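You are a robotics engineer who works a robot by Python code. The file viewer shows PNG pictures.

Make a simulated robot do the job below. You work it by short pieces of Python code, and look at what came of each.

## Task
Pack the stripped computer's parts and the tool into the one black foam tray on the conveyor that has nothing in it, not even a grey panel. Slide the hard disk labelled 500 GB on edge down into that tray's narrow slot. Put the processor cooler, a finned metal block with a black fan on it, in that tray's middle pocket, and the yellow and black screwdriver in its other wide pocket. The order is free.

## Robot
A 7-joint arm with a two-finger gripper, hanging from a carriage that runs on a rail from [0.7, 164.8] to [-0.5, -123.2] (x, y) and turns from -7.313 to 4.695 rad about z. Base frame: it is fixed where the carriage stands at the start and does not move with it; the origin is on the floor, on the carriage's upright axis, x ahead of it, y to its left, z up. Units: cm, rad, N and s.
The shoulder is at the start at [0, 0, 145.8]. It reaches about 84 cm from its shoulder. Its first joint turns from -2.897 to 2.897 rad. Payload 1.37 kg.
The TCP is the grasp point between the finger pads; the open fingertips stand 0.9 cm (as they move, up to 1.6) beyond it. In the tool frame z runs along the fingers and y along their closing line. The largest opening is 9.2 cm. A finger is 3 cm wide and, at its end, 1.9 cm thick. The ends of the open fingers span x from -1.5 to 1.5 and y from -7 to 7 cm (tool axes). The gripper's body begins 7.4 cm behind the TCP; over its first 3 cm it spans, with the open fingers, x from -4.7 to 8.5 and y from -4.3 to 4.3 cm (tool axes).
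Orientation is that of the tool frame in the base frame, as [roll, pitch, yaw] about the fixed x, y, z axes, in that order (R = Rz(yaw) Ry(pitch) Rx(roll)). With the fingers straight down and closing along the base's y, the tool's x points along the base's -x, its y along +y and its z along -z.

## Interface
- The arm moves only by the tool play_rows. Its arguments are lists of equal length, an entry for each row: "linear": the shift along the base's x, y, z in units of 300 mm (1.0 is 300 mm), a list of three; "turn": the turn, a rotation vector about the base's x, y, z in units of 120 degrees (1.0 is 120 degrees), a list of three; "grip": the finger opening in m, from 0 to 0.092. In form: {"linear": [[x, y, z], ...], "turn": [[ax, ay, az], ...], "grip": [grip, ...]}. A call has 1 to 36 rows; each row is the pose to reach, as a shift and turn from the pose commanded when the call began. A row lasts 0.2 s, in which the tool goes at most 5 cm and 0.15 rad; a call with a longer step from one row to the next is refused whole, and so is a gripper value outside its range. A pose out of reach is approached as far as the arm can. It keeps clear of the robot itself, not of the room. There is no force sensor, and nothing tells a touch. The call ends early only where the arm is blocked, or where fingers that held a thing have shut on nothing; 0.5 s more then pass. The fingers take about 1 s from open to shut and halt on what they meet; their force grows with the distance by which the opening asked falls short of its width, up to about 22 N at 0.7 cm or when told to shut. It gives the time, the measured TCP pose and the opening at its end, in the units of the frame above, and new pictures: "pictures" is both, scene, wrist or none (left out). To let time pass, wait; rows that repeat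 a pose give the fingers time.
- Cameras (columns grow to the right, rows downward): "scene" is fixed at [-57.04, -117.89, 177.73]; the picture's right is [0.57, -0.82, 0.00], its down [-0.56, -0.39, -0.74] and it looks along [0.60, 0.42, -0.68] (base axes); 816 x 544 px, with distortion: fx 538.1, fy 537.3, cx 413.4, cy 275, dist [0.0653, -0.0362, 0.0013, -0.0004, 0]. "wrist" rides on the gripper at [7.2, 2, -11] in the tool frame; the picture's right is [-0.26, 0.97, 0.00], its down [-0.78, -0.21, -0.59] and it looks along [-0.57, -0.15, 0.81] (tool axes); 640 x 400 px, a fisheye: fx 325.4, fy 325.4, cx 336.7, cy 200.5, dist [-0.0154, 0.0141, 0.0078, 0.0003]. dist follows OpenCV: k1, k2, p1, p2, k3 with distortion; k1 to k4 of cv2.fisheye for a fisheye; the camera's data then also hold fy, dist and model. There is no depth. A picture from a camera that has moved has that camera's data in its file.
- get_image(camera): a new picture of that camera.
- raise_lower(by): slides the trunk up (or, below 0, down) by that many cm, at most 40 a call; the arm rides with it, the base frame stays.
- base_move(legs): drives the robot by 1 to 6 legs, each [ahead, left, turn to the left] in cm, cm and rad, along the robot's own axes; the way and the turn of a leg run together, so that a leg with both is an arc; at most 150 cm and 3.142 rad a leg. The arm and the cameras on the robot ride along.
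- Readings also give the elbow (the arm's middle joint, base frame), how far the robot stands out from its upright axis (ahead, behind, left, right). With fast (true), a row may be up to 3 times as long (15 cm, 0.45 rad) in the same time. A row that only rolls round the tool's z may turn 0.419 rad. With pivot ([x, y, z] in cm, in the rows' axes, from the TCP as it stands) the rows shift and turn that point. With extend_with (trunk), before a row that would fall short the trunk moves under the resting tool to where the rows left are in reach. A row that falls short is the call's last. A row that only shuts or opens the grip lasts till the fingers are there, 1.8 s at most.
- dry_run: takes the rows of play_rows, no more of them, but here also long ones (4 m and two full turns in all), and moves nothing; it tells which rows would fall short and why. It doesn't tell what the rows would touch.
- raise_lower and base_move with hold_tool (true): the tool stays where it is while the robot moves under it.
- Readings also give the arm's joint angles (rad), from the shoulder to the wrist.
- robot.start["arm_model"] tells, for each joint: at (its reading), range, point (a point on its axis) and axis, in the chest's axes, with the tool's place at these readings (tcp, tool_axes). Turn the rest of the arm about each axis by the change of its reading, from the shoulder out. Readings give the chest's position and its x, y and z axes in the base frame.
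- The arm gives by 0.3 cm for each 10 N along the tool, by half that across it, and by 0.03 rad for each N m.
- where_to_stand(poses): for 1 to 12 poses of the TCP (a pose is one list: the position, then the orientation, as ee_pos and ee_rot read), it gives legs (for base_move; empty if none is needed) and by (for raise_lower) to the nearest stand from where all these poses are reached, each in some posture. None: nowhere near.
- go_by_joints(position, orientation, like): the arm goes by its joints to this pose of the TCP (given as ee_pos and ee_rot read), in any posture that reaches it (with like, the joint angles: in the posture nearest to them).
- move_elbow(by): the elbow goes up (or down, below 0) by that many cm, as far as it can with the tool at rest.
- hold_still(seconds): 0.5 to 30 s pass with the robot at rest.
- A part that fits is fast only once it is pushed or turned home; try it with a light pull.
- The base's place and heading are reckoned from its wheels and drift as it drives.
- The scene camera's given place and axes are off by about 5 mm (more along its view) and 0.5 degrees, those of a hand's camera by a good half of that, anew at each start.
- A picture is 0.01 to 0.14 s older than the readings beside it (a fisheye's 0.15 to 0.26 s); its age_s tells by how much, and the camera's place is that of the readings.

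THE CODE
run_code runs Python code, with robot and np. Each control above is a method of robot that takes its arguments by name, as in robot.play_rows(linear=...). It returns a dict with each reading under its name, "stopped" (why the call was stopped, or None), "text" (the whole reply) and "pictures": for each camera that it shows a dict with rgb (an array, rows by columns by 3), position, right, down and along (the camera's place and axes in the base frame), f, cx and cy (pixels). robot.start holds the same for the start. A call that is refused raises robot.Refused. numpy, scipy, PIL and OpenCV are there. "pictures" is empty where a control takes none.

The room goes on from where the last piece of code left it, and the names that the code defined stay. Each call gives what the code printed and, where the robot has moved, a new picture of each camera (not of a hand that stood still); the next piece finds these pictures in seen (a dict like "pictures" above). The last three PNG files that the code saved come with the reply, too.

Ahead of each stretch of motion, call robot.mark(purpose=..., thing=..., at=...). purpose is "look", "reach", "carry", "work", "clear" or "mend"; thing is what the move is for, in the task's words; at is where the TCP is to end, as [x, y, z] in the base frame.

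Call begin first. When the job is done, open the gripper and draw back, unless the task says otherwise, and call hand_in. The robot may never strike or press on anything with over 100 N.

Request:
begin()

```text
The code runs in /workdir/runs/start0.
clock: 0.0
ee_pos: [-6.85, -33.77, 114.89]
ee_rot: [-3.141, 0.001, -3.141]
opening: 9.15
joint angles: [1.597, -0.62, 1.637, 0.993, 0.0, -2.011, -1.597]
elbow: [-0.14, -6.0, 127.73]
trunk travel left (down, up): [-49.7, 16.3]
robot x, y, heading: [0.31, -0.13, 0.002]
stands out: [32.1, 16.8, 16.0, 40.8]
chest position: [-0.05, -0.04, 145.81]
chest axes: [[1.0, 0.0, 0.0], [0.0, 1.0, 0.0], [0.0, 0.0, 1.0]]
at 0 s; pictures: scene, wrist
```

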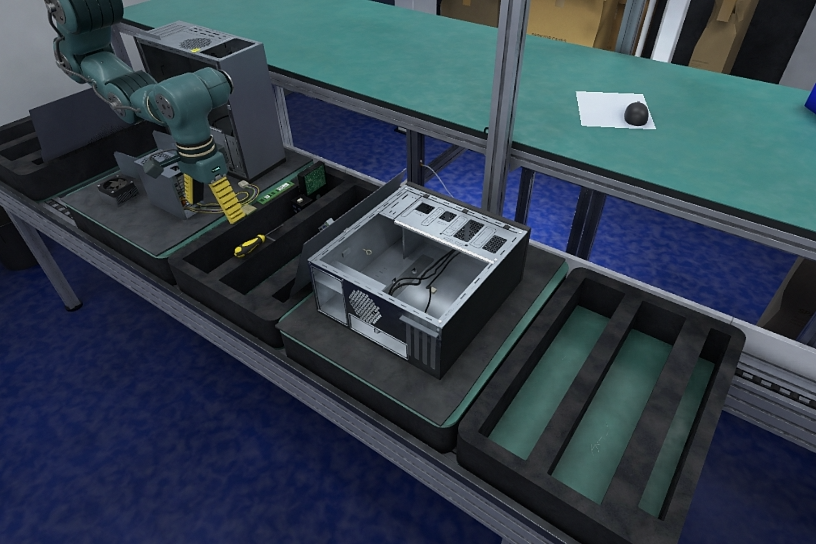

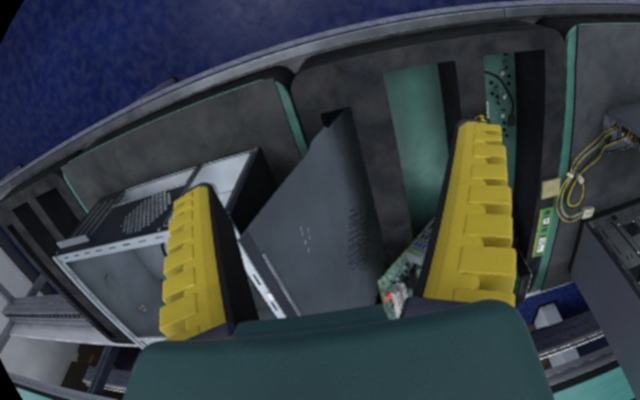

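```python
from PIL import Image
import cv2
s=robot.start
print({k:v for k,v in s.items() if k not in('pictures',)})
for k,p in s['pictures'].items():
    print(k,{a:b for a,b in p.items() if a!='rgb'})
im=Image.fromarray(s['pictures']['scene']['rgb'])
im.crop((60,100,380,340)).resize((1280,960),Image.BICUBIC).save('a.png')
im.resize((1632,1088),Image.BICUBIC).save('b.png')
Image.fromarray(s['pictures']['wrist']['rgb']).resize((1280,800),Image.BICUBIC).save('c.png')
```

```text
{'stopped': None, 'text': 'clock: 0.0\nee_pos: [-6.85, -33.77, 114.89]\nee_rot: [-3.141, 0.001, -3.141]\nopening: 9.15\njoint angles: [1.597, -0.62, 1.637, 0.993, 0.0, -2.011, -1.597]\nelbow: [-0.14, -6.0, 127.73]\ntrunk travel left (down, up): [-49.7, 16.3]\nrobot x, y, heading: [0.31, -0.13, 0.002]\nstands out: [32.1, 16.8, 16.0, 40.8]\nchest position: [-0.05, -0.04, 145.81]\nchest axes: [[1.0, 0.0, 0.0], [0.0, 1.0, 0.0], [0.0, 0.0, 1.0]]', 'clock': 0.0, 'ee_pos': [-6.85, -33.77, 114.89], 'ee_rot': [-3.141, 0.001, -3.141], 'opening': 9.15, 'joint angles': [1.597, -0.62, 1.637, 0.993, 0.0, -2.011, -1.597], 'elbow': [-0.14, -6.0, 127.73], 'trunk travel left (down, up)': [-49.7, 16.3], 'robot x, y, heading': [0.31, -0.13, 0.002], 'stands out': [32.1, 16.8, 16.0, 40.8], 'chest position': [-0.05, -0.04, 145.81], 'chest axes': [[1.0, 0.0, 0.0], [0.0, 1.0, 0.0], [0.0, 0.0, 1.0]], 'arm_model': {'at': [1.5968, -0.61872, 1.63642, 0.99239, 0.0, -2.0101, -1.5968], 'range': [[-2.86234, 2.86234], [-1.15192, 2.16421], [-0.45379, 1.65806], [0.03491, 2.56563], [-2.86234, 2.86234], [-2.00713, 2.00713], [-3.00197, 3.00197]], 'point': [[0.0, 0.0, 9.83], [0.0, 0.0, 0.0], [0.24, 9.04, -12.7], [-0.16, -6.06, -17.9], [-0.42, -15.99, -17.11], [-6.92, -33.75, -8.69], [-6.92, -33.75, -15.69]], 'axis': [[0.0, 0.0, -1.0], [-0.9997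, 0.026, 0.0], [-0.9997, 0.026, 0.0], [-0.9997, 0.026, 0.0], [-0.0235, -0.9048, 0.4252], [-0.9997, 0.026, 0.0001], [-0.0001, 0.0, -1.0]], 'slides': [False, False, False, False, False, False, False], 'tcp': [-6.92, -33.75, -30.99], 'tool_axes': [[-1.0, 0.0001, 0.0001], [0.0001, 1.0, 0.0], [-0.0001, 0.0, -1.0]]}}
scene {'position': array([ -57.04, -117.89,  177.73]), 'right': array([ 0.5712, -0.8208,  0.    ]), 'down': array([-0.5553, -0.3865, -0.7364]), 'along': array([ 0.6044,  0.4207, -0.6765]), 'f': 538.1, 'cx': 413.4, 'cy': 275.0, 'fy': 537.3, 'dist': array([ 0.0653, -0.0362,  0.0013, -0.0004,  0.    ]), 'model': 'radial', 'age_s': 0.094}
wrist {'position': array([-14.05, -31.8 , 126.02]), 'right': array([2.629e-01, 9.649e-01, 2.000e-04]), 'down': array([ 0.7797, -0.2126,  0.5889]), 'along': array([ 0.5682, -0.1547, -0.8081]), 'f': 325.4, 'cx': 336.7, 'cy': 200.5, 'fy': 325.4, 'dist': array([-0.0154,  0.0141,  0.0078,  0.0003]), 'model': 'fisheye', 'age_s': 0.233}
at 0 s; pictures: a.png, b.png, c.png
```

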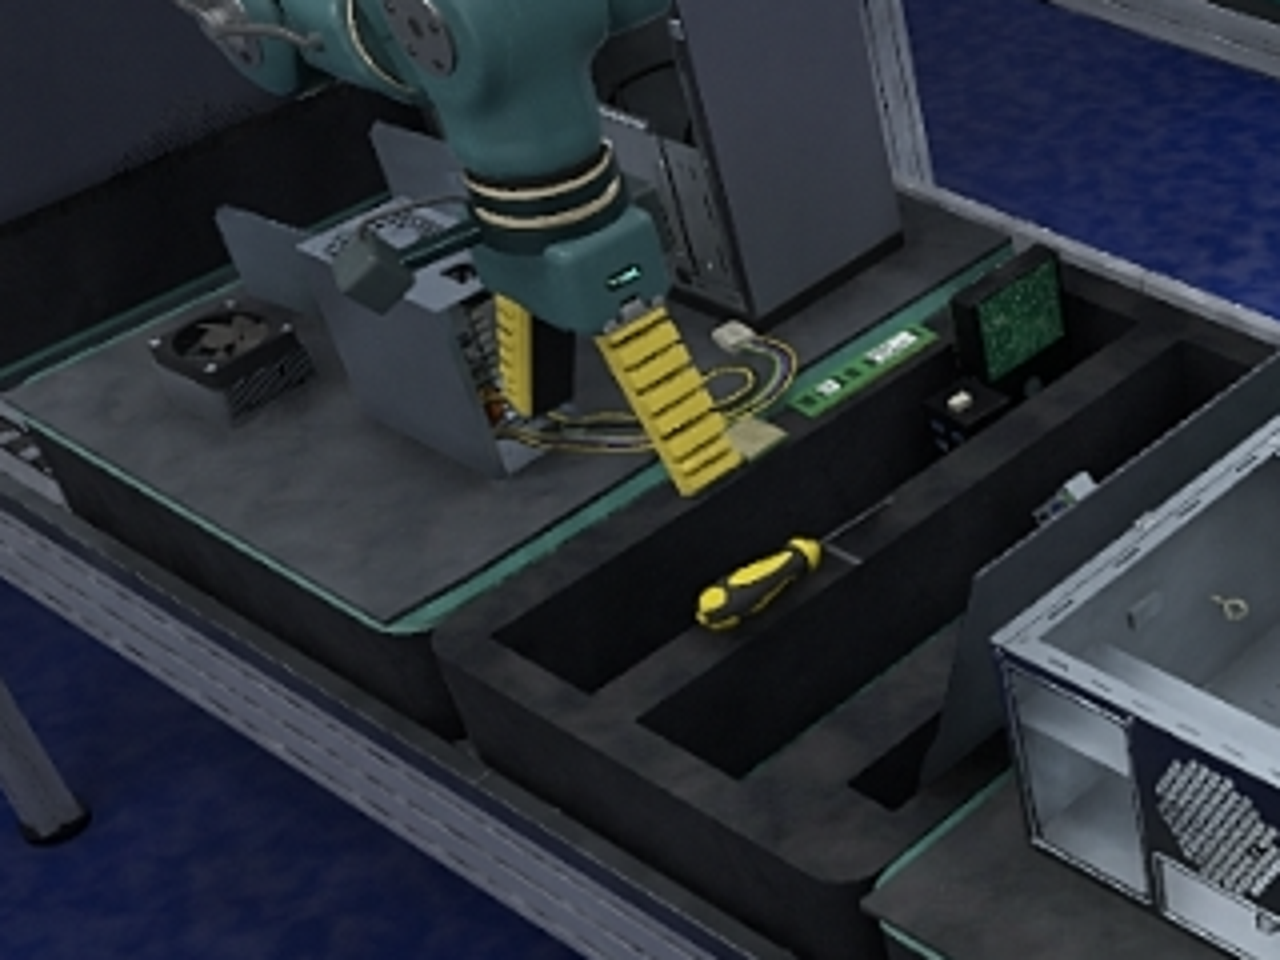

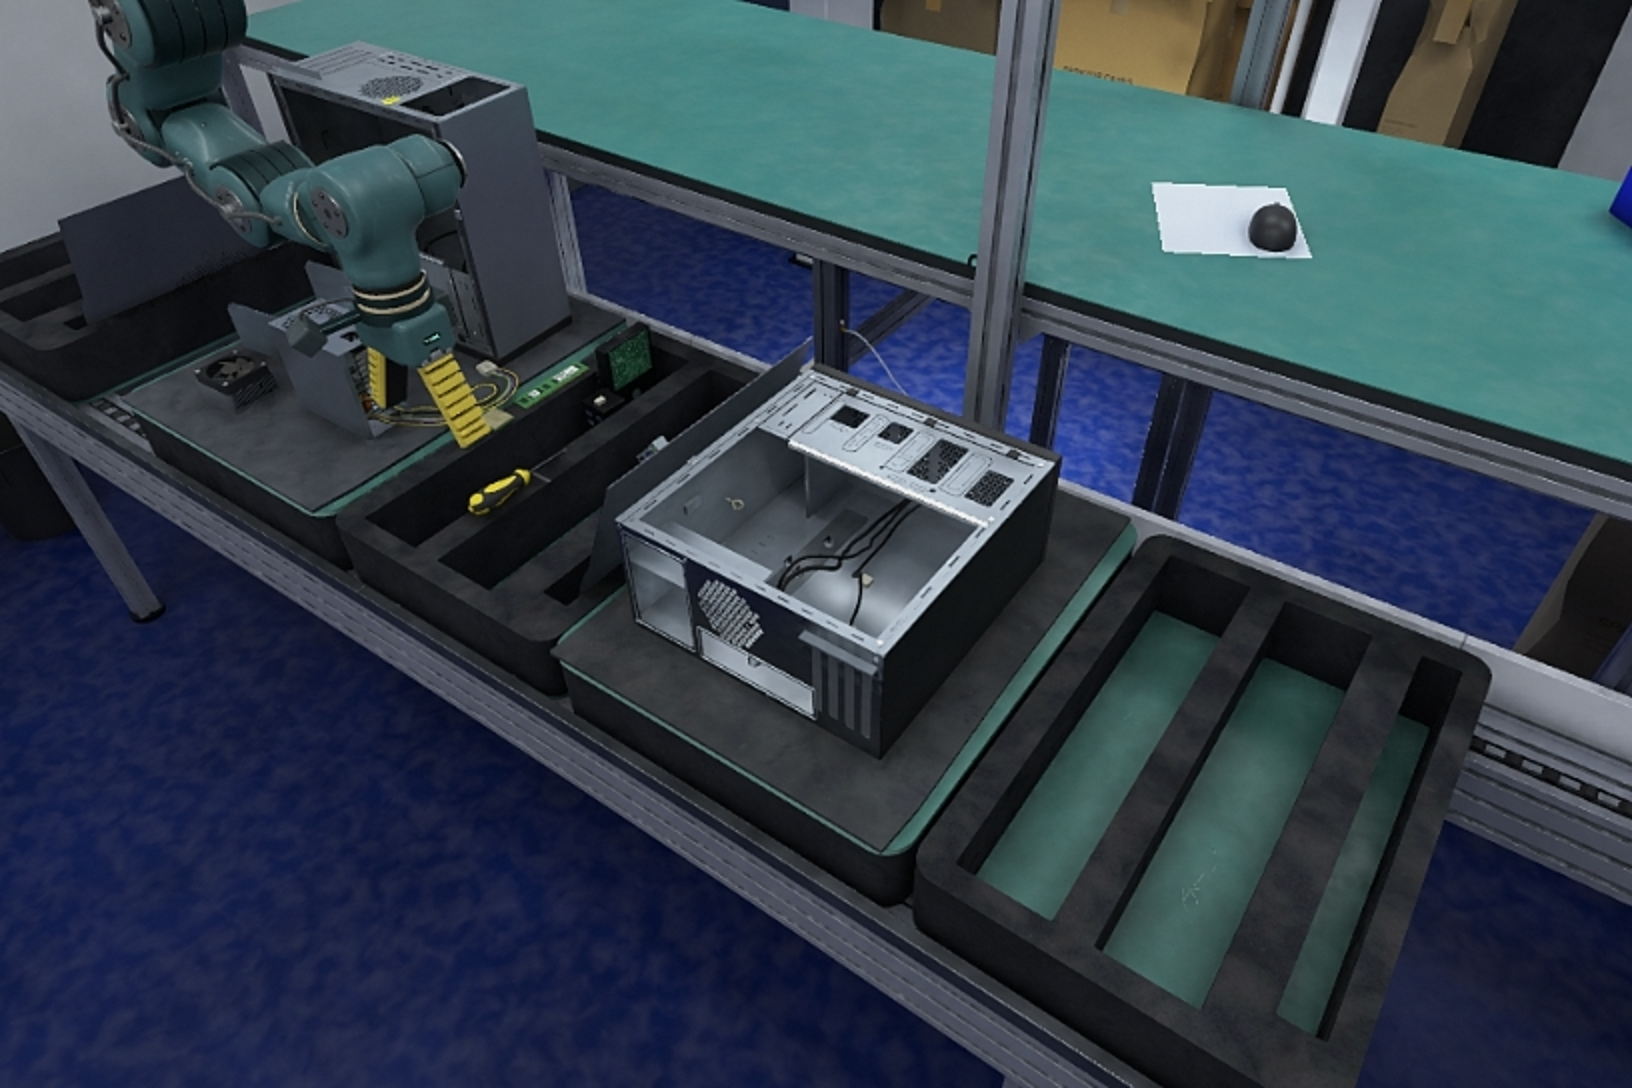

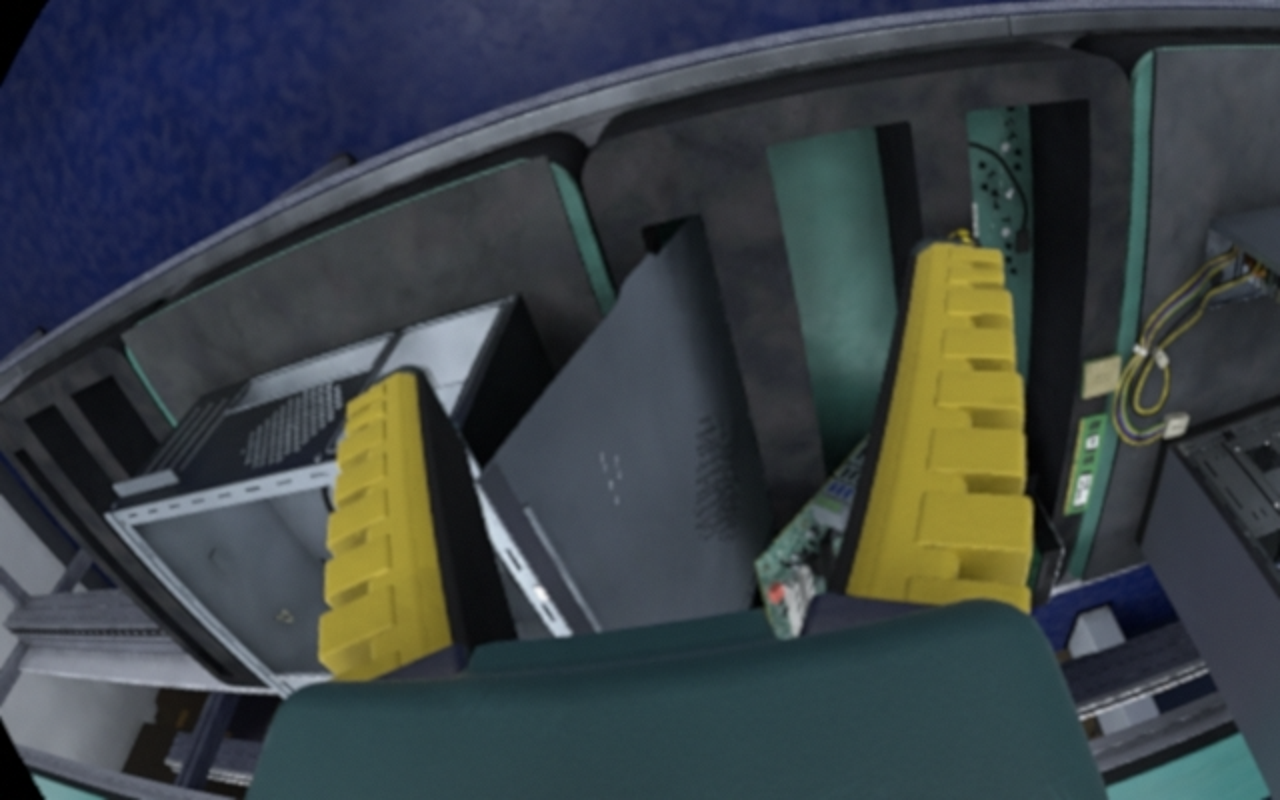

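```python
from scipy.spatial.transform import Rotation as Rot
def KD(p):
    K=np.array([[p['f'],0,p['cx']],[0,p.get('fy',p['f']),p['cy']],[0,0,1.]])
    return K,np.array(p['dist'],float)
def Rm(p): return np.array([p['right'],p['down'],p['along']]).T
def ray(p,uv):
    K,D=KD(p); a=np.array([[uv]],float)
    if p['model']=='fisheye': n=cv2.fisheye.undistortPoints(a,K,D.reshape(4,1))[0,0]
    else: n=cv2.undistortPoints(a,K,D)[0,0]
    d=Rm(p)@np.array([n[0],n[1],1]); return np.array(p['position'],float),d/np.linalg.norm(d)
def onz(p,uv,z):
    o,d=ray(p,uv); return o+d*(z-o[2])/d[2]
def proj(p,P):
    P=np.atleast_2d(np.array(P,float)); c=(P-p['position'])@Rm(p); K,D=KD(p)
    if p['model']=='fisheye':
        r=np.hypot(c[:,0],c[:,1]); th=np.arctan2(r,c[:,2]); td=th*(1+D[0]*th**2+D[1]*th**4+D[2]*th**6+D[3]*th**8)
        return np.c_[K[0,0]*td*c[:,0]/r+K[0,2],K[1,1]*td*c[:,1]/r+K[1,2]]
    return cv2.projectPoints(c.reshape(-1,1,3),np.zeros(3),np.zeros(3),K,D)[0].reshape(-1,2)
def tri(*obs):
    A=np.zeros((3,3));b=np.zeros(3);rs=[]
    for p,uv in obs:
        o,d=ray(p,uv);M=np.eye(3)-np.outer(d,d);A+=M;b+=M@o;rs.append((o,M))
    X=np.linalg.solve(A,b); return X.round(2),[round(float(np.linalg.norm(M@(X-o))),2) for o,M in rs]
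def crop(p,box,name,sc=6,gamma=1.0,grid=10,pts=None):
    from PIL import ImageDraw
    a=p['rgb'] if isinstance(p,dict) else p
    a=(255*(a/255.)**gamma).astype(np.uint8)
    x0,y0,x1,y1=box
    im=Image.fromarray(a).crop(box).resize(((x1-x0)*sc,(y1-y0)*sc),Image.BICUBIC)
    d=ImageDraw.Draw(im)
    if grid:
        for x in range(-(-x0//grid)*grid,x1,grid):
            X=(x-x0+.5)*sc; d.line([X,0,X,8],fill=(255,255,0)); d.text((X+2,8),str(x),fill=(255,255,0))
            for y in range(-(-y0//grid)*grid,y1,grid):
                Y=(y-y0+.5)*sc; d.point([(X,Y),(X+1,Y),(X,Y+1),(X-1,Y),(X,Y-1)],fill=(255,80,80))
        for y in range(-(-y0//grid)*grid,y1,grid):
            Y=(y-y0+.5)*sc; d.line([0,Y,8,Y],fill=(255,255,0)); d.text((10,Y-4),str(y),fill=(255,255,0))
    if pts is not None:
        for u,v in pts:
            X=(u-x0+.5)*sc;Y=(v-y0+.5)*sc; d.ellipse([X-2,Y-2,X+2,Y+2],outline=(0,255,255))
    im.save(name)
S0=s['pictures']['scene'];W0=s['pictures']['wrist']
# averaged stills
def avg(cam,n=6):
    ps=[robot.get_image(camera=cam)['pictures'][cam] for i in range(n)]
    p=dict(ps[-1]); p['rgb']=np.mean([q['rgb'].astype(float) for q in ps],0); return p
S0=avg('scene');W0=avg('wrist')
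crop(S0,(220,150,360,270),'a.png',9,0.6)
crop(W0,(440,20,640,320),'b.png',4,0.6,20)
crop(S0,(80,130,220,240),'c.png',9,0.6)
```

```text
at 0 s; pictures: a.png, b.png, c.png
```

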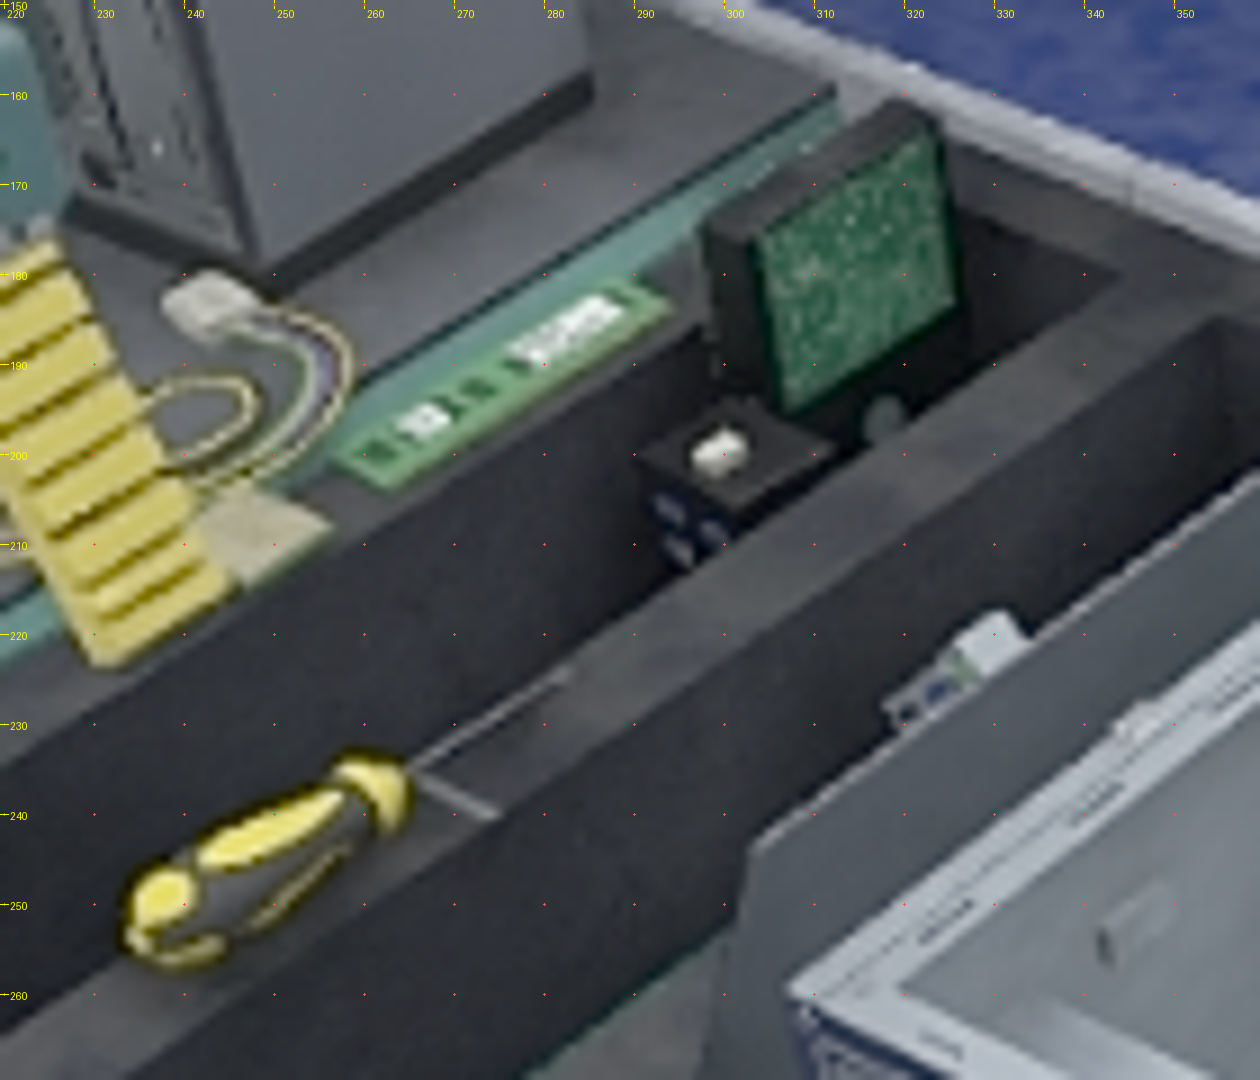

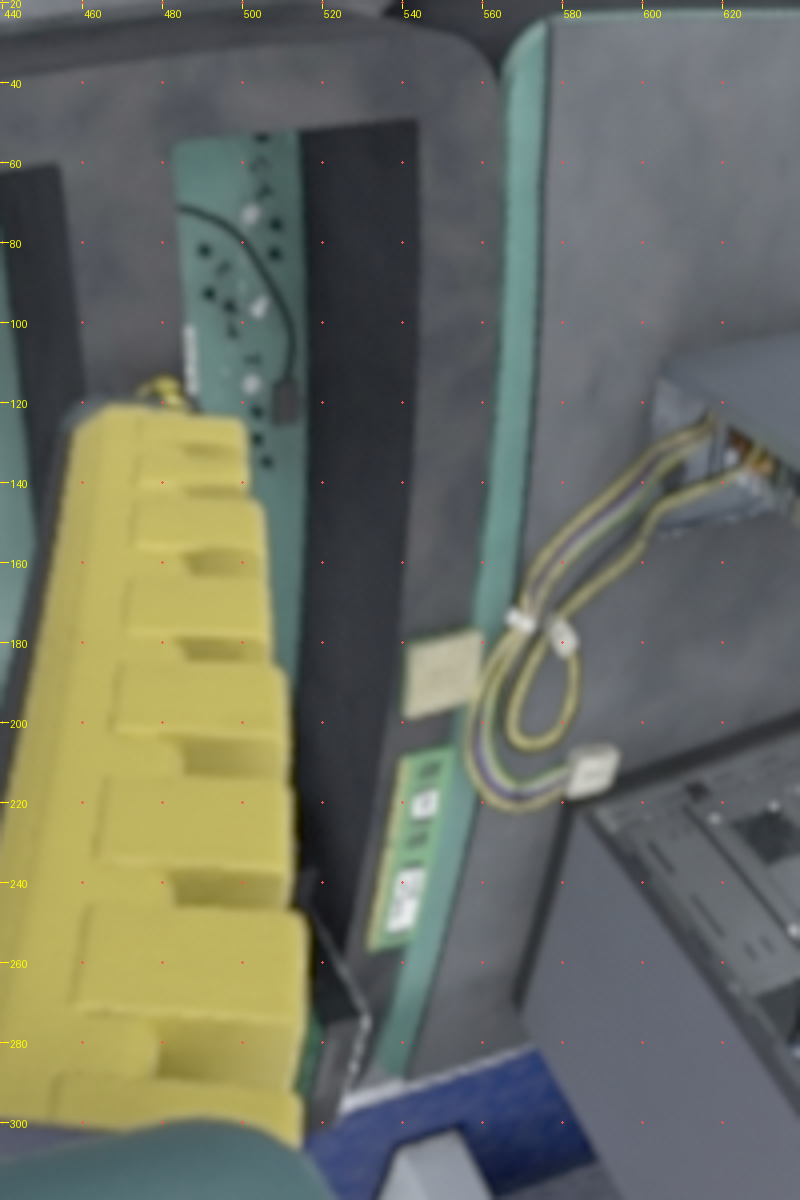

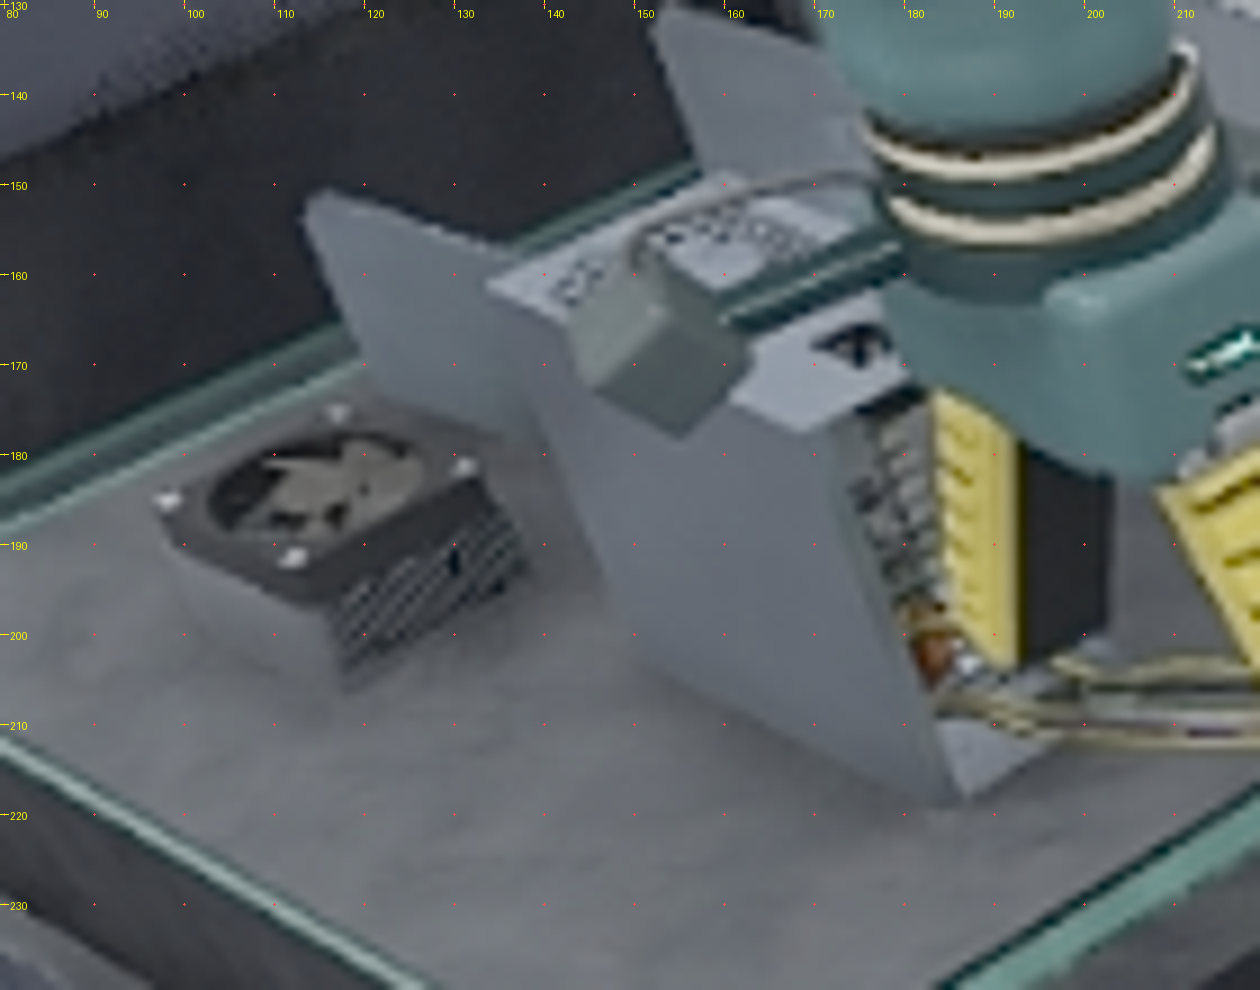

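```python
print('ram near', tri((S0,(262.5,204)),(W0,(539.5,209))))
print('ram near2', tri((S0,(255.5,200)),(W0,(553,206))))
print('ram far', tri((S0,(294.5,183.5)),(W0,(531,257.5))))
print('cpu', tri((S0,(256.5,208)),(W0,(541,199))))
print('conn', tri((S0,(243,183)),(W0,(588,212))))
print('pocket corner', tri((S0,(183,258.7)),(W0,(544,49.3))))
print('pocket corner2', tri((S0,(208,273)),(W0,(482.5,55))))
print('pocket corner3', tri((S0,(219,279.5)),(W0,(454.5,60.5))))
print('case corner', tri((S0,(307,259.5)),(W0,(53,257))))
crop(S0,(160,230,320,350),'a.png',8,0.5)
crop(S0,(450,250,760,544),'b.png',4,0.5,20)
crop(S0,(0,60,280,260),'c.png',5,0.5,20)
```

```text
ram near (array([28.52, -2.51, 82.52]), [0.34, 0.34])
ram near2 (array([28.85,  0.9 , 82.41]), [0.31, 0.31])
ram far (array([41.9 , -2.89, 83.06]), [0.45, 0.45])
cpu (array([26.21, -2.36, 82.31]), [0.34, 0.34])
conn (array([33.01, 10.95, 82.73]), [0.42, 0.42])
pocket corner (array([-1.43, -2.7 , 81.29]), [0.37, 0.37])
pocket corner2 (array([ -1.97, -13.86,  82.19]), [0.33, 0.33])
pocket corner3 (array([ -1.9 , -18.18,  82.15]), [0.21, 0.21])
case corner (array([ -5.9 , -58.63, 112.63]), [0.55, 0.55])
at 0 s; pictures: a.png, b.png, c.png
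```

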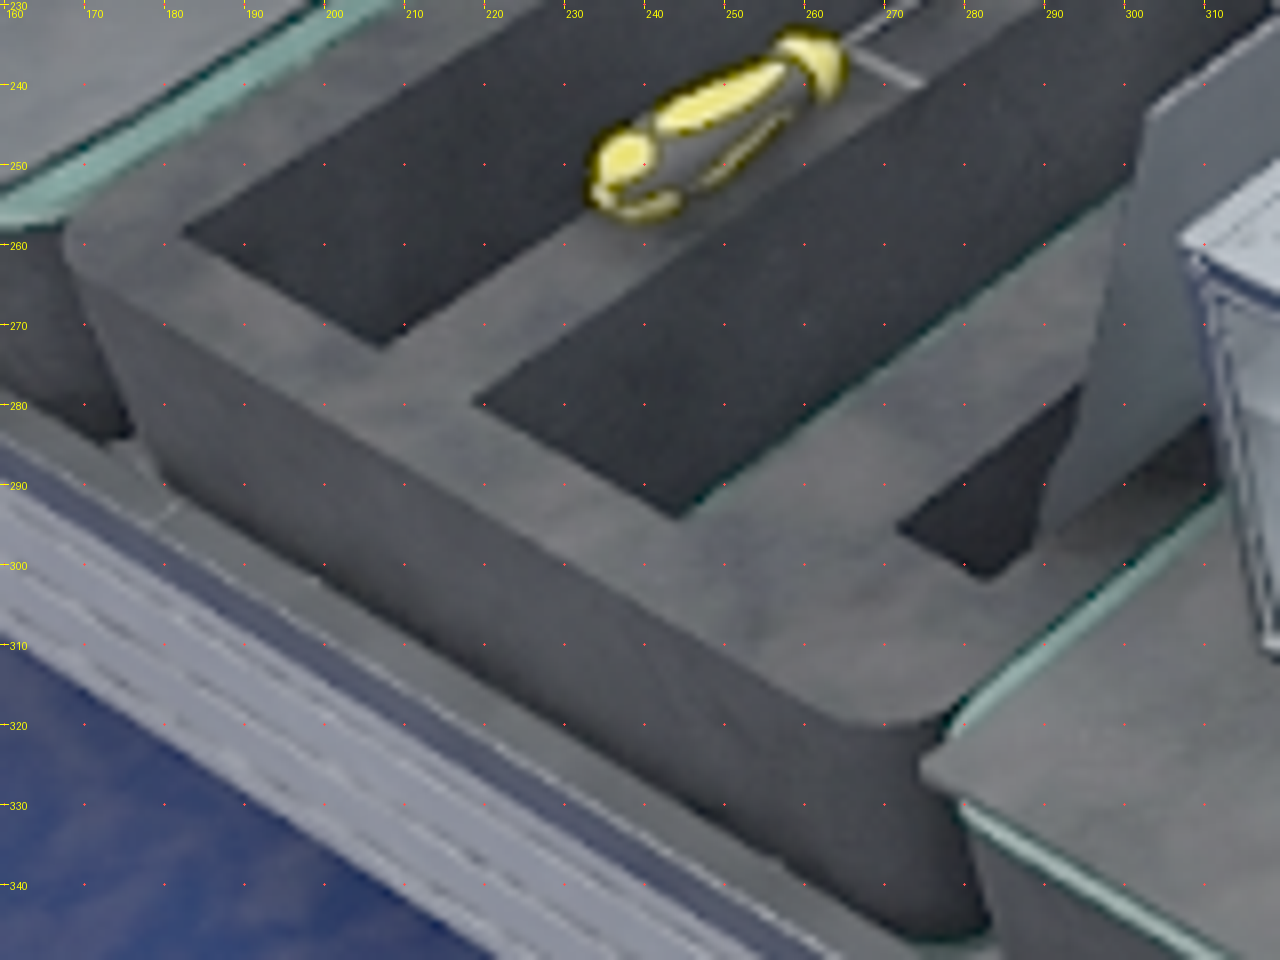

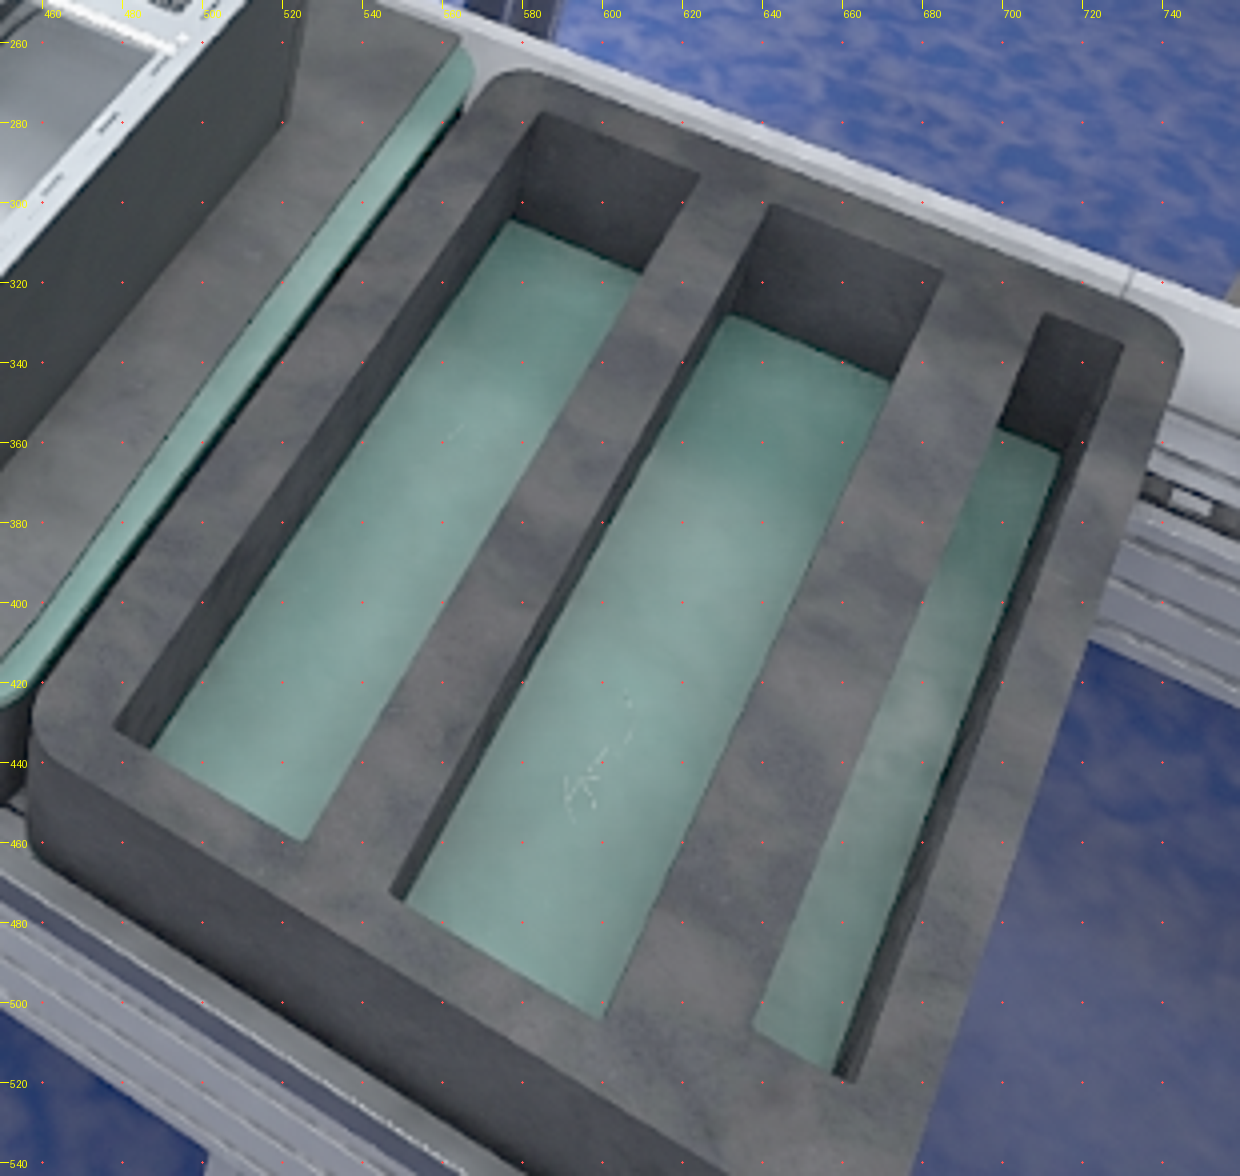

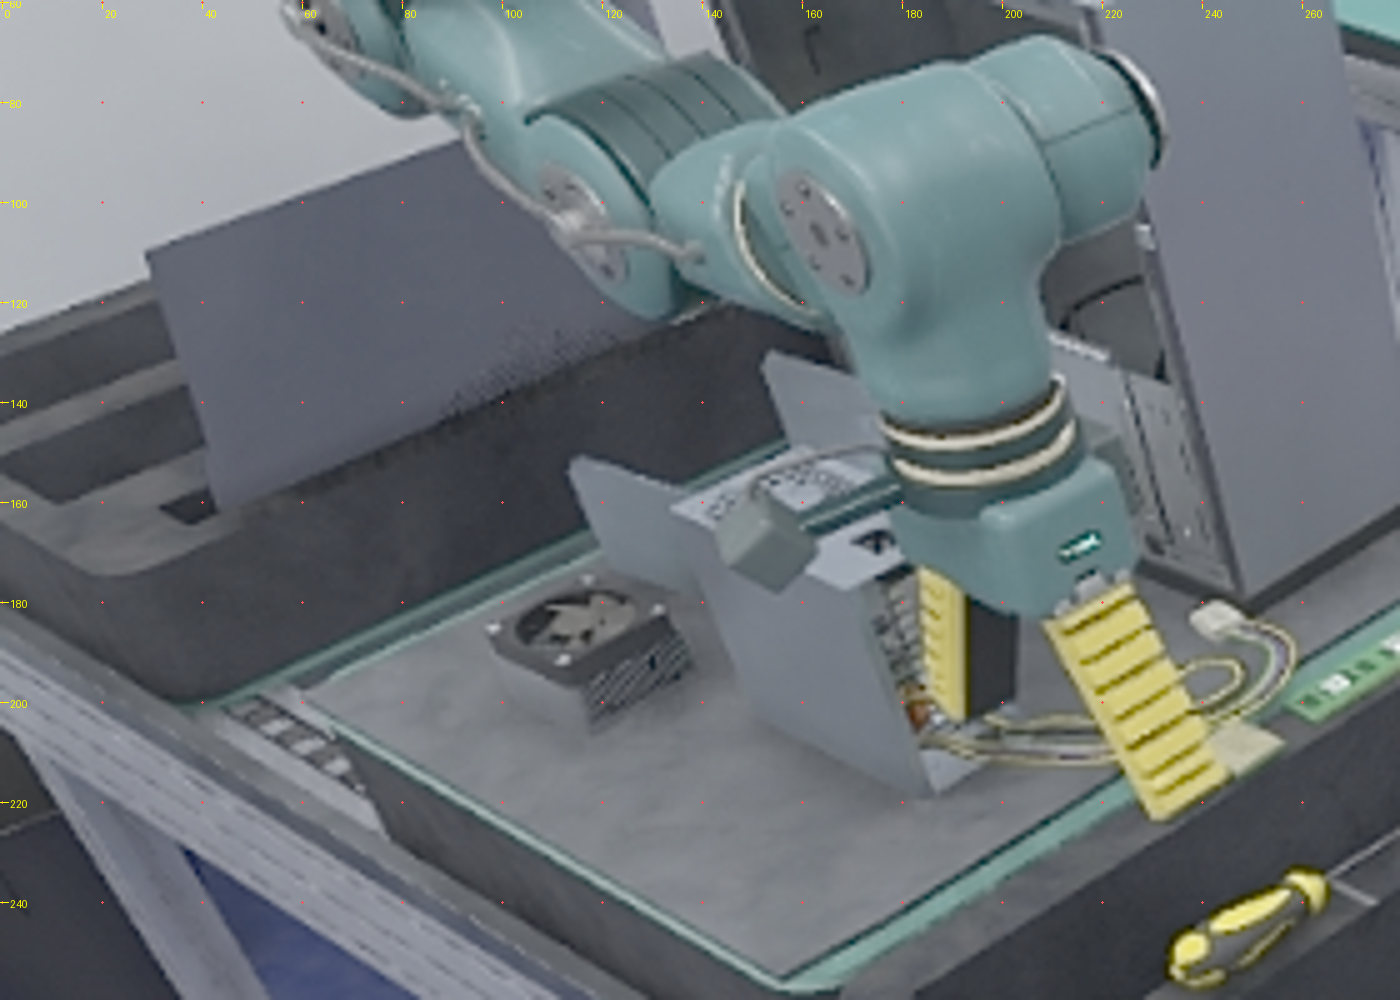

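```python
ZT=82.2
for n,uv in dict(w1a=(478,431),w1b=(525.5,460),w1c=(624.5,293),w1d=(585,277.5),m_a=(546.5,472),m_b=(600.5,504.5),m_c=(685.5,317),m_d=(642,300),n_a=(637.5,506),n_b=(663,520.5),n_c=(730.5,335.5),n_d=(710,327.5)).items():
    print(n,onz(S0,uv,ZT).round(1))
# depth
for top,bot in [((585,277.5),(577,304)),((642,300),(632,327.5)),((730.5,335.5),(714.5,362.5))]:
    P=onz(S0,top,ZT)
    zs=np.arange(65,82,.1); e=[np.linalg.norm(proj(S0,[P[0],P[1],z])[0]-bot) for z in zs]; print('floor',zs[np.argmin(e)],min(e))
print('case',tri((S0,(440.5,326)),(W0,(53,257))))
for uv in [(307,259.5),(440.5,326),(530,229),(407,183)]: print(onz(S0,uv,101).round(1))
print('sd',onz(S0,(234,254),ZT+1.5),onz(S0,(263,237),ZT+1.5),onz(S0,(283,224),ZT+1.3))
for z in (86,87,88,89,90):
  print('disk',z,[onz(S0,uv,z).round(1) for uv in [(297.5,173.5),(303,176.5),(324,163),(319,160.5)]])
for z in (86,87,88,89):
  print('cool',z,[onz(S0,uv,z).round(1) for uv in [(98,185),(112,191.5),(131,181.3),(117,175.3)]])
print(onz(S0,(118,206.5),82.5))
print('psu',onz(S0,(187,218),82.5),onz(S0,(150,202),82.5),onz(S0,(133.5,161.5),97.5))
print('tower',onz(S0,(249,182),82.5),onz(S0,(286,160),82.5))
for z in(120,125,130):print(onz(S0,(219,60),z),onz(S0,(263,43),z),onz(S0,(135,37),z))
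print('panel',tri((S0,(303,244)),(W0,(241,238))))
```

```text
w1a [ -2.  -95.2  82.2]
w1b [  -2.1 -105.6   82.2]
w1c [  53.1 -105.8   82.2]
w1d [ 53.  -95.6  82.2]
m_a [  -2.  -109.8   82.2]
m_b [  -2.1 -120.    82.2]
m_c [  53.3 -120.3   82.2]
m_d [  53.1 -110.1   82.2]
n_a [   1.4 -125.4   82.2]
n_b [   1.5 -129.8   82.2]
n_c [  53.2 -130.1   82.2]
n_d [  53.1 -125.8   82.2]
floor 72.29999999999959 0.18328448682384446
floor 72.19999999999959 1.1305212032559258
floor 72.29999999999959 0.21046003955430923
case (array([  2.33, -82.79, 101.26]), [0.09, 0.09])
[  2.4 -48.4 101. ]
[  2.6 -82.7 101. ]
[ 39.9 -83.3 101. ]
[ 39.5 -48.7 101. ]
sd [  6.38208451 -15.19962774  83.7       ] [ 15.93060135 -16.10157865  83.7       ] [ 23.56842172 -16.12886954  83.5       ]
disk 86 [array([43. , -3.8, 86. ]), array([42.7, -6.4, 86. ]), array([52.5, -6.3, 86. ]), array([52.7, -4. , 86. ])]
disk 87 [array([41.9, -5. , 87. ]), array([41.6, -7.6, 87. ]), array([51.3, -7.5, 87. ]), array([51.5, -5.2, 87. ])]
disk 88 [array([40.8, -6.2, 88. ]), array([40.5, -8.8, 88. ]), array([50.1, -8.8, 88. ]), array([50.3, -6.4, 88. ])]
disk 89 [array([39.7, -7.5, 89. ]), array([ 39.4, -10. ,  89. ]), array([ 48.9, -10. ,  89. ]), array([49.1, -7.7, 89. ])]
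disk 90 [array([38.6, -8.7, 90. ]), array([ 38.3, -11.2,  90. ]), array([ 47.7, -11.2,  90. ]), array([48. , -8.9, 90. ])]
cool 86 [array([ 3.7, 40.2, 86. ]), array([ 4. , 33.7, 86. ]), array([10.5, 34.1, 86. ]), array([10.1, 40.5, 86. ])]
cool 87 [array([ 3. , 38.5, 87. ]), array([ 3.3, 32.1, 87. ]), array([ 9.8, 32.4, 87. ]), array([ 9.4, 38.8, 87. ])]
cool 88 [array([ 2.4, 36.7, 88. ]), array([ 2.7, 30.4, 88. ]), array([ 9. , 30.8, 88. ]), array([ 8.7, 37. , 88. ])]
cool 89 [array([ 1.7, 35. , 89. ]), array([ 2. , 28.7, 89. ]), array([ 8.3, 29.1, 89. ]), array([ 7.9, 35.3, 89. ])]
[ 2.64006256 30.92037892 82.5       ]
psu [10.53910654  9.75125653 82.5       ] [ 9.45610266 25.33247505 82.5       ] [ 8.56118802 23.36915582 97.5       ]
tower [34.17946789  9.60423978 82.5       ] [50.74186826  9.67370019 82.5       ]
[ 35.76089406  11.57679553 120.        ] [ 51.83102764  11.37325218 120.        ] [ 33.00439479  44.66987593 120.        ]
[ 27.72340107   0.36366582 125.        ] [ 42.40169907   0.17775138 125.        ] [ 25.20564242  30.59055184 125.        ]
[ 19.68590808 -10.84946388 130.        ] [ 32.9723705  -11.01774941 130.        ] [ 17.40689006  16.51122775 130.        ]
panel (array([  3.79, -46.33, 103.43]), [0.04, 0.04])
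at 0 s; pictures: none, as the robot has not moved
```

```python
def toolR(r): return Rot.from_euler('xyz',r['ee_rot']).as_matrix()
R0=toolR(s);T0=np.array(s['ee_pos'])
def ontool(p,uv,x,R=R0,T=T0):
    o,d=ray(p,uv); o=R.T@(o-T); d=R.T@d; return (o+d*(x-o[0])/d[0]).round(2)
crop(W0,(140,160,290,350),'a.png',5,0.6,10)
crop(W0,(390,100,540,330),'b.png',5,0.6,10)
for uv in [(465,121),(458,124),(445,200),(424,297),(417,295),(500,125),(515,303),(207,186),(212,188),(227,322),(173,203),(160,330)]:
    print(uv,ontool(W0,uv,1.5))
print(robot.where_to_stand(poses=[[46.6,-6.3,85,np.pi,0,np.pi],[11,-15.6,84,np.pi,0,np.pi]])['text'])
print(robot.where_to_stand(poses=[[6,34,86,np.pi,0,np.pi/2]])['text'])
print(robot.where_to_stand(poses=[[20,-127.8,85,np.pi,0,np.pi],[20,-100,74,np.pi,0,np.pi]])['text'])
```

```text
(465, 121) [1.5  5.73 0.44]
(458, 124) [1.5  5.38 0.3 ]
(445, 200) [ 1.5   3.52 -4.13]
(424, 297) [ 1.5   2.3  -7.14]
(417, 295) [ 1.5   2.17 -7.05]
(500, 125) [ 1.5   6.89 -0.47]
(515, 303) [ 1.5   4.1  -7.84]
(207, 186) [ 1.5  -5.52  0.22]
(212, 188) [ 1.5  -5.13 -0.1 ]
(227, 322) [ 1.5  -2.35 -7.05]
(173, 203) [ 1.5  -7.18 -0.46]
(160, 330) [ 1.5  -4.56 -7.2 ]
legs: []
by: -20.0
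legs: [[0.06, 14.58, 0.0]]
by: 0.0
legs: [[-0.35, -83.01, 0.0]]
by: -30.0
at 0 s; pictures: scene, wrist, a.png, b.png
```

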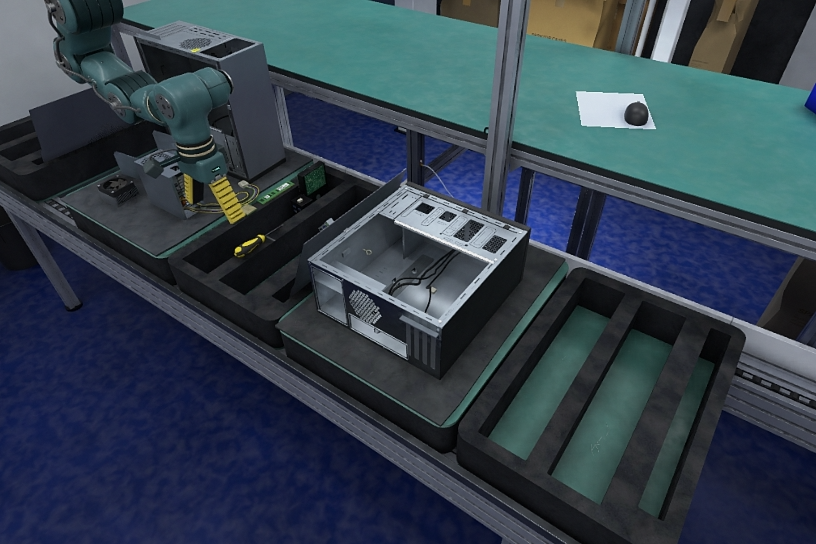

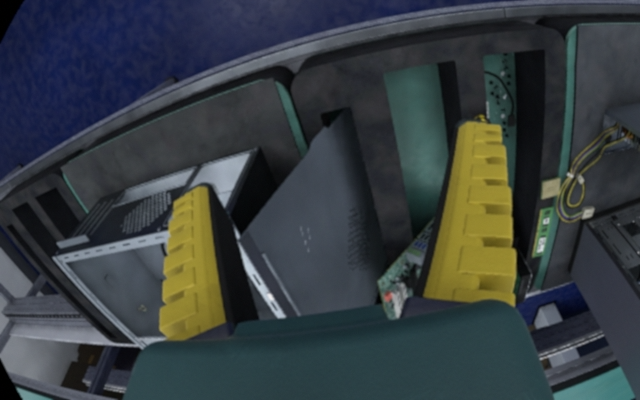

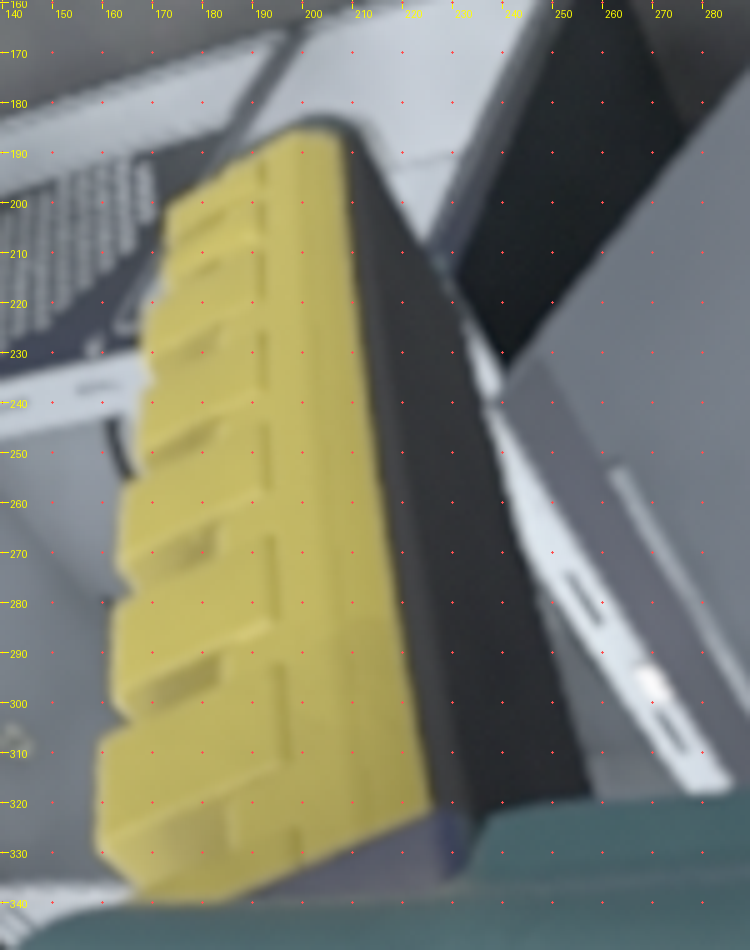

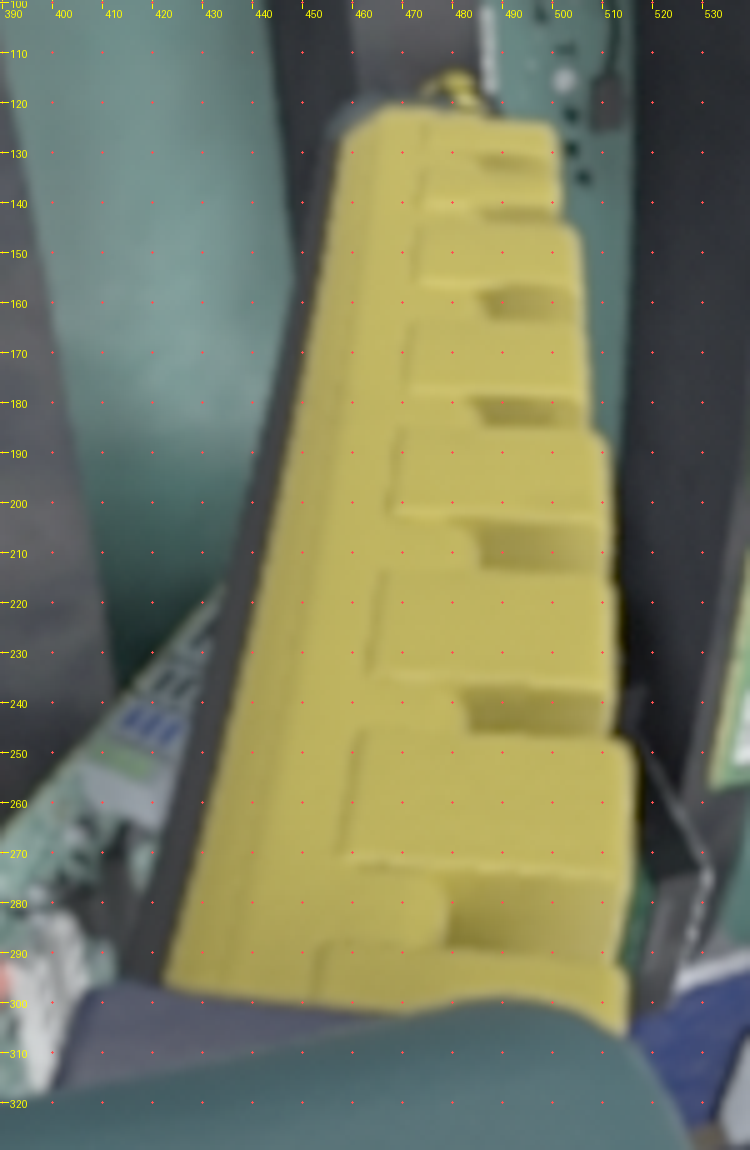

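```python
AM=s['arm_model']
def fk(q,chest=np.array([0,0,145.8])):
    R=np.eye(3);t=np.zeros(3);pts=[]
    for i in range(7):
        p=np.array(AM['point'][i]);a=np.array(AM['axis'][i]);a=a/np.linalg.norm(a)
        pts.append(R@p+t+chest)
        Ri=Rot.from_rotvec(a*(q[i]-AM['at'][i])).as_matrix()
        t=t+R@(p-Ri@p);R=R@Ri
    return np.array(pts),R@np.array(AM['tcp'])+t+chest,R@np.array(AM['tool_axes']).T
print(fk(np.zeros(7)))
def dry(P,rv=(0,0,0),g=0.05,T=T0):
    P=np.atleast_2d(P)
    r=robot.dry_run(linear=[list((p-T)/30) for p in P],turn=[list(np.array(rv)/(2*np.pi/3))]*len(P),grip=[g]*len(P))
    return r
r=dry([[11,-15.6,100],[11,-15.6,84]]);print(r)
print(dry([[46.6,-6.3,100],[46.6,-6.3,84]])['text'])
print('bracket',onz(S0,(120,172),82.5),onz(S0,(134,178.5),82.5),onz(S0,(114,151),90.5))
for z in (101,103.5):print('panel far',onz(S0,(406,169),z))
print('post',onz(S0,(492,215),80))
```

```text
(array([[ 0.00000000e+00,  0.00000000e+00,  1.55630000e+02],
       [ 0.00000000e+00,  0.00000000e+00,  1.45800000e+02],
       [-8.62133617e-04,  4.88781255e-03,  1.30209324e+02],
       [ 3.50962775e+00, -2.38582882e-03,  1.14624511e+02],
       [-6.03386145e-05, -4.13384284e-03,  1.05298274e+02],
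       [-2.16283329e-03, -6.04019421e+00,  8.54960024e+01],
       [-2.09291184e-03, -6.03919653e+00,  7.84960025e+01]]), array([-3.70163980e-04, -6.03854523e+00,  6.31960026e+01]), array([[-1.00000001e+00,  9.49834314e-06,  1.25979002e-05],
       [ 9.49887947e-06,  1.00000000e+00,  4.25595739e-05],
       [-1.25974960e-05,  4.25696935e-05, -1.00000000e+00]]))
{'stopped': None, 'text': 'every row is in reach', 'every row is in reach': '', 'pictures': {}}
every row is in reach
bracket [14.40255733 47.5322719  82.5       ] [14.62294788 40.56554446 82.5       ] [14.63663713 46.00490139 90.5       ]
panel far [ 44.87707142 -44.53855727 101.        ]
panel far [ 41.55643179 -46.92847786 103.5       ]
post [ 66.2158401  -61.31066125  80.        ]
at 0 s; pictures: scene, wrist
```

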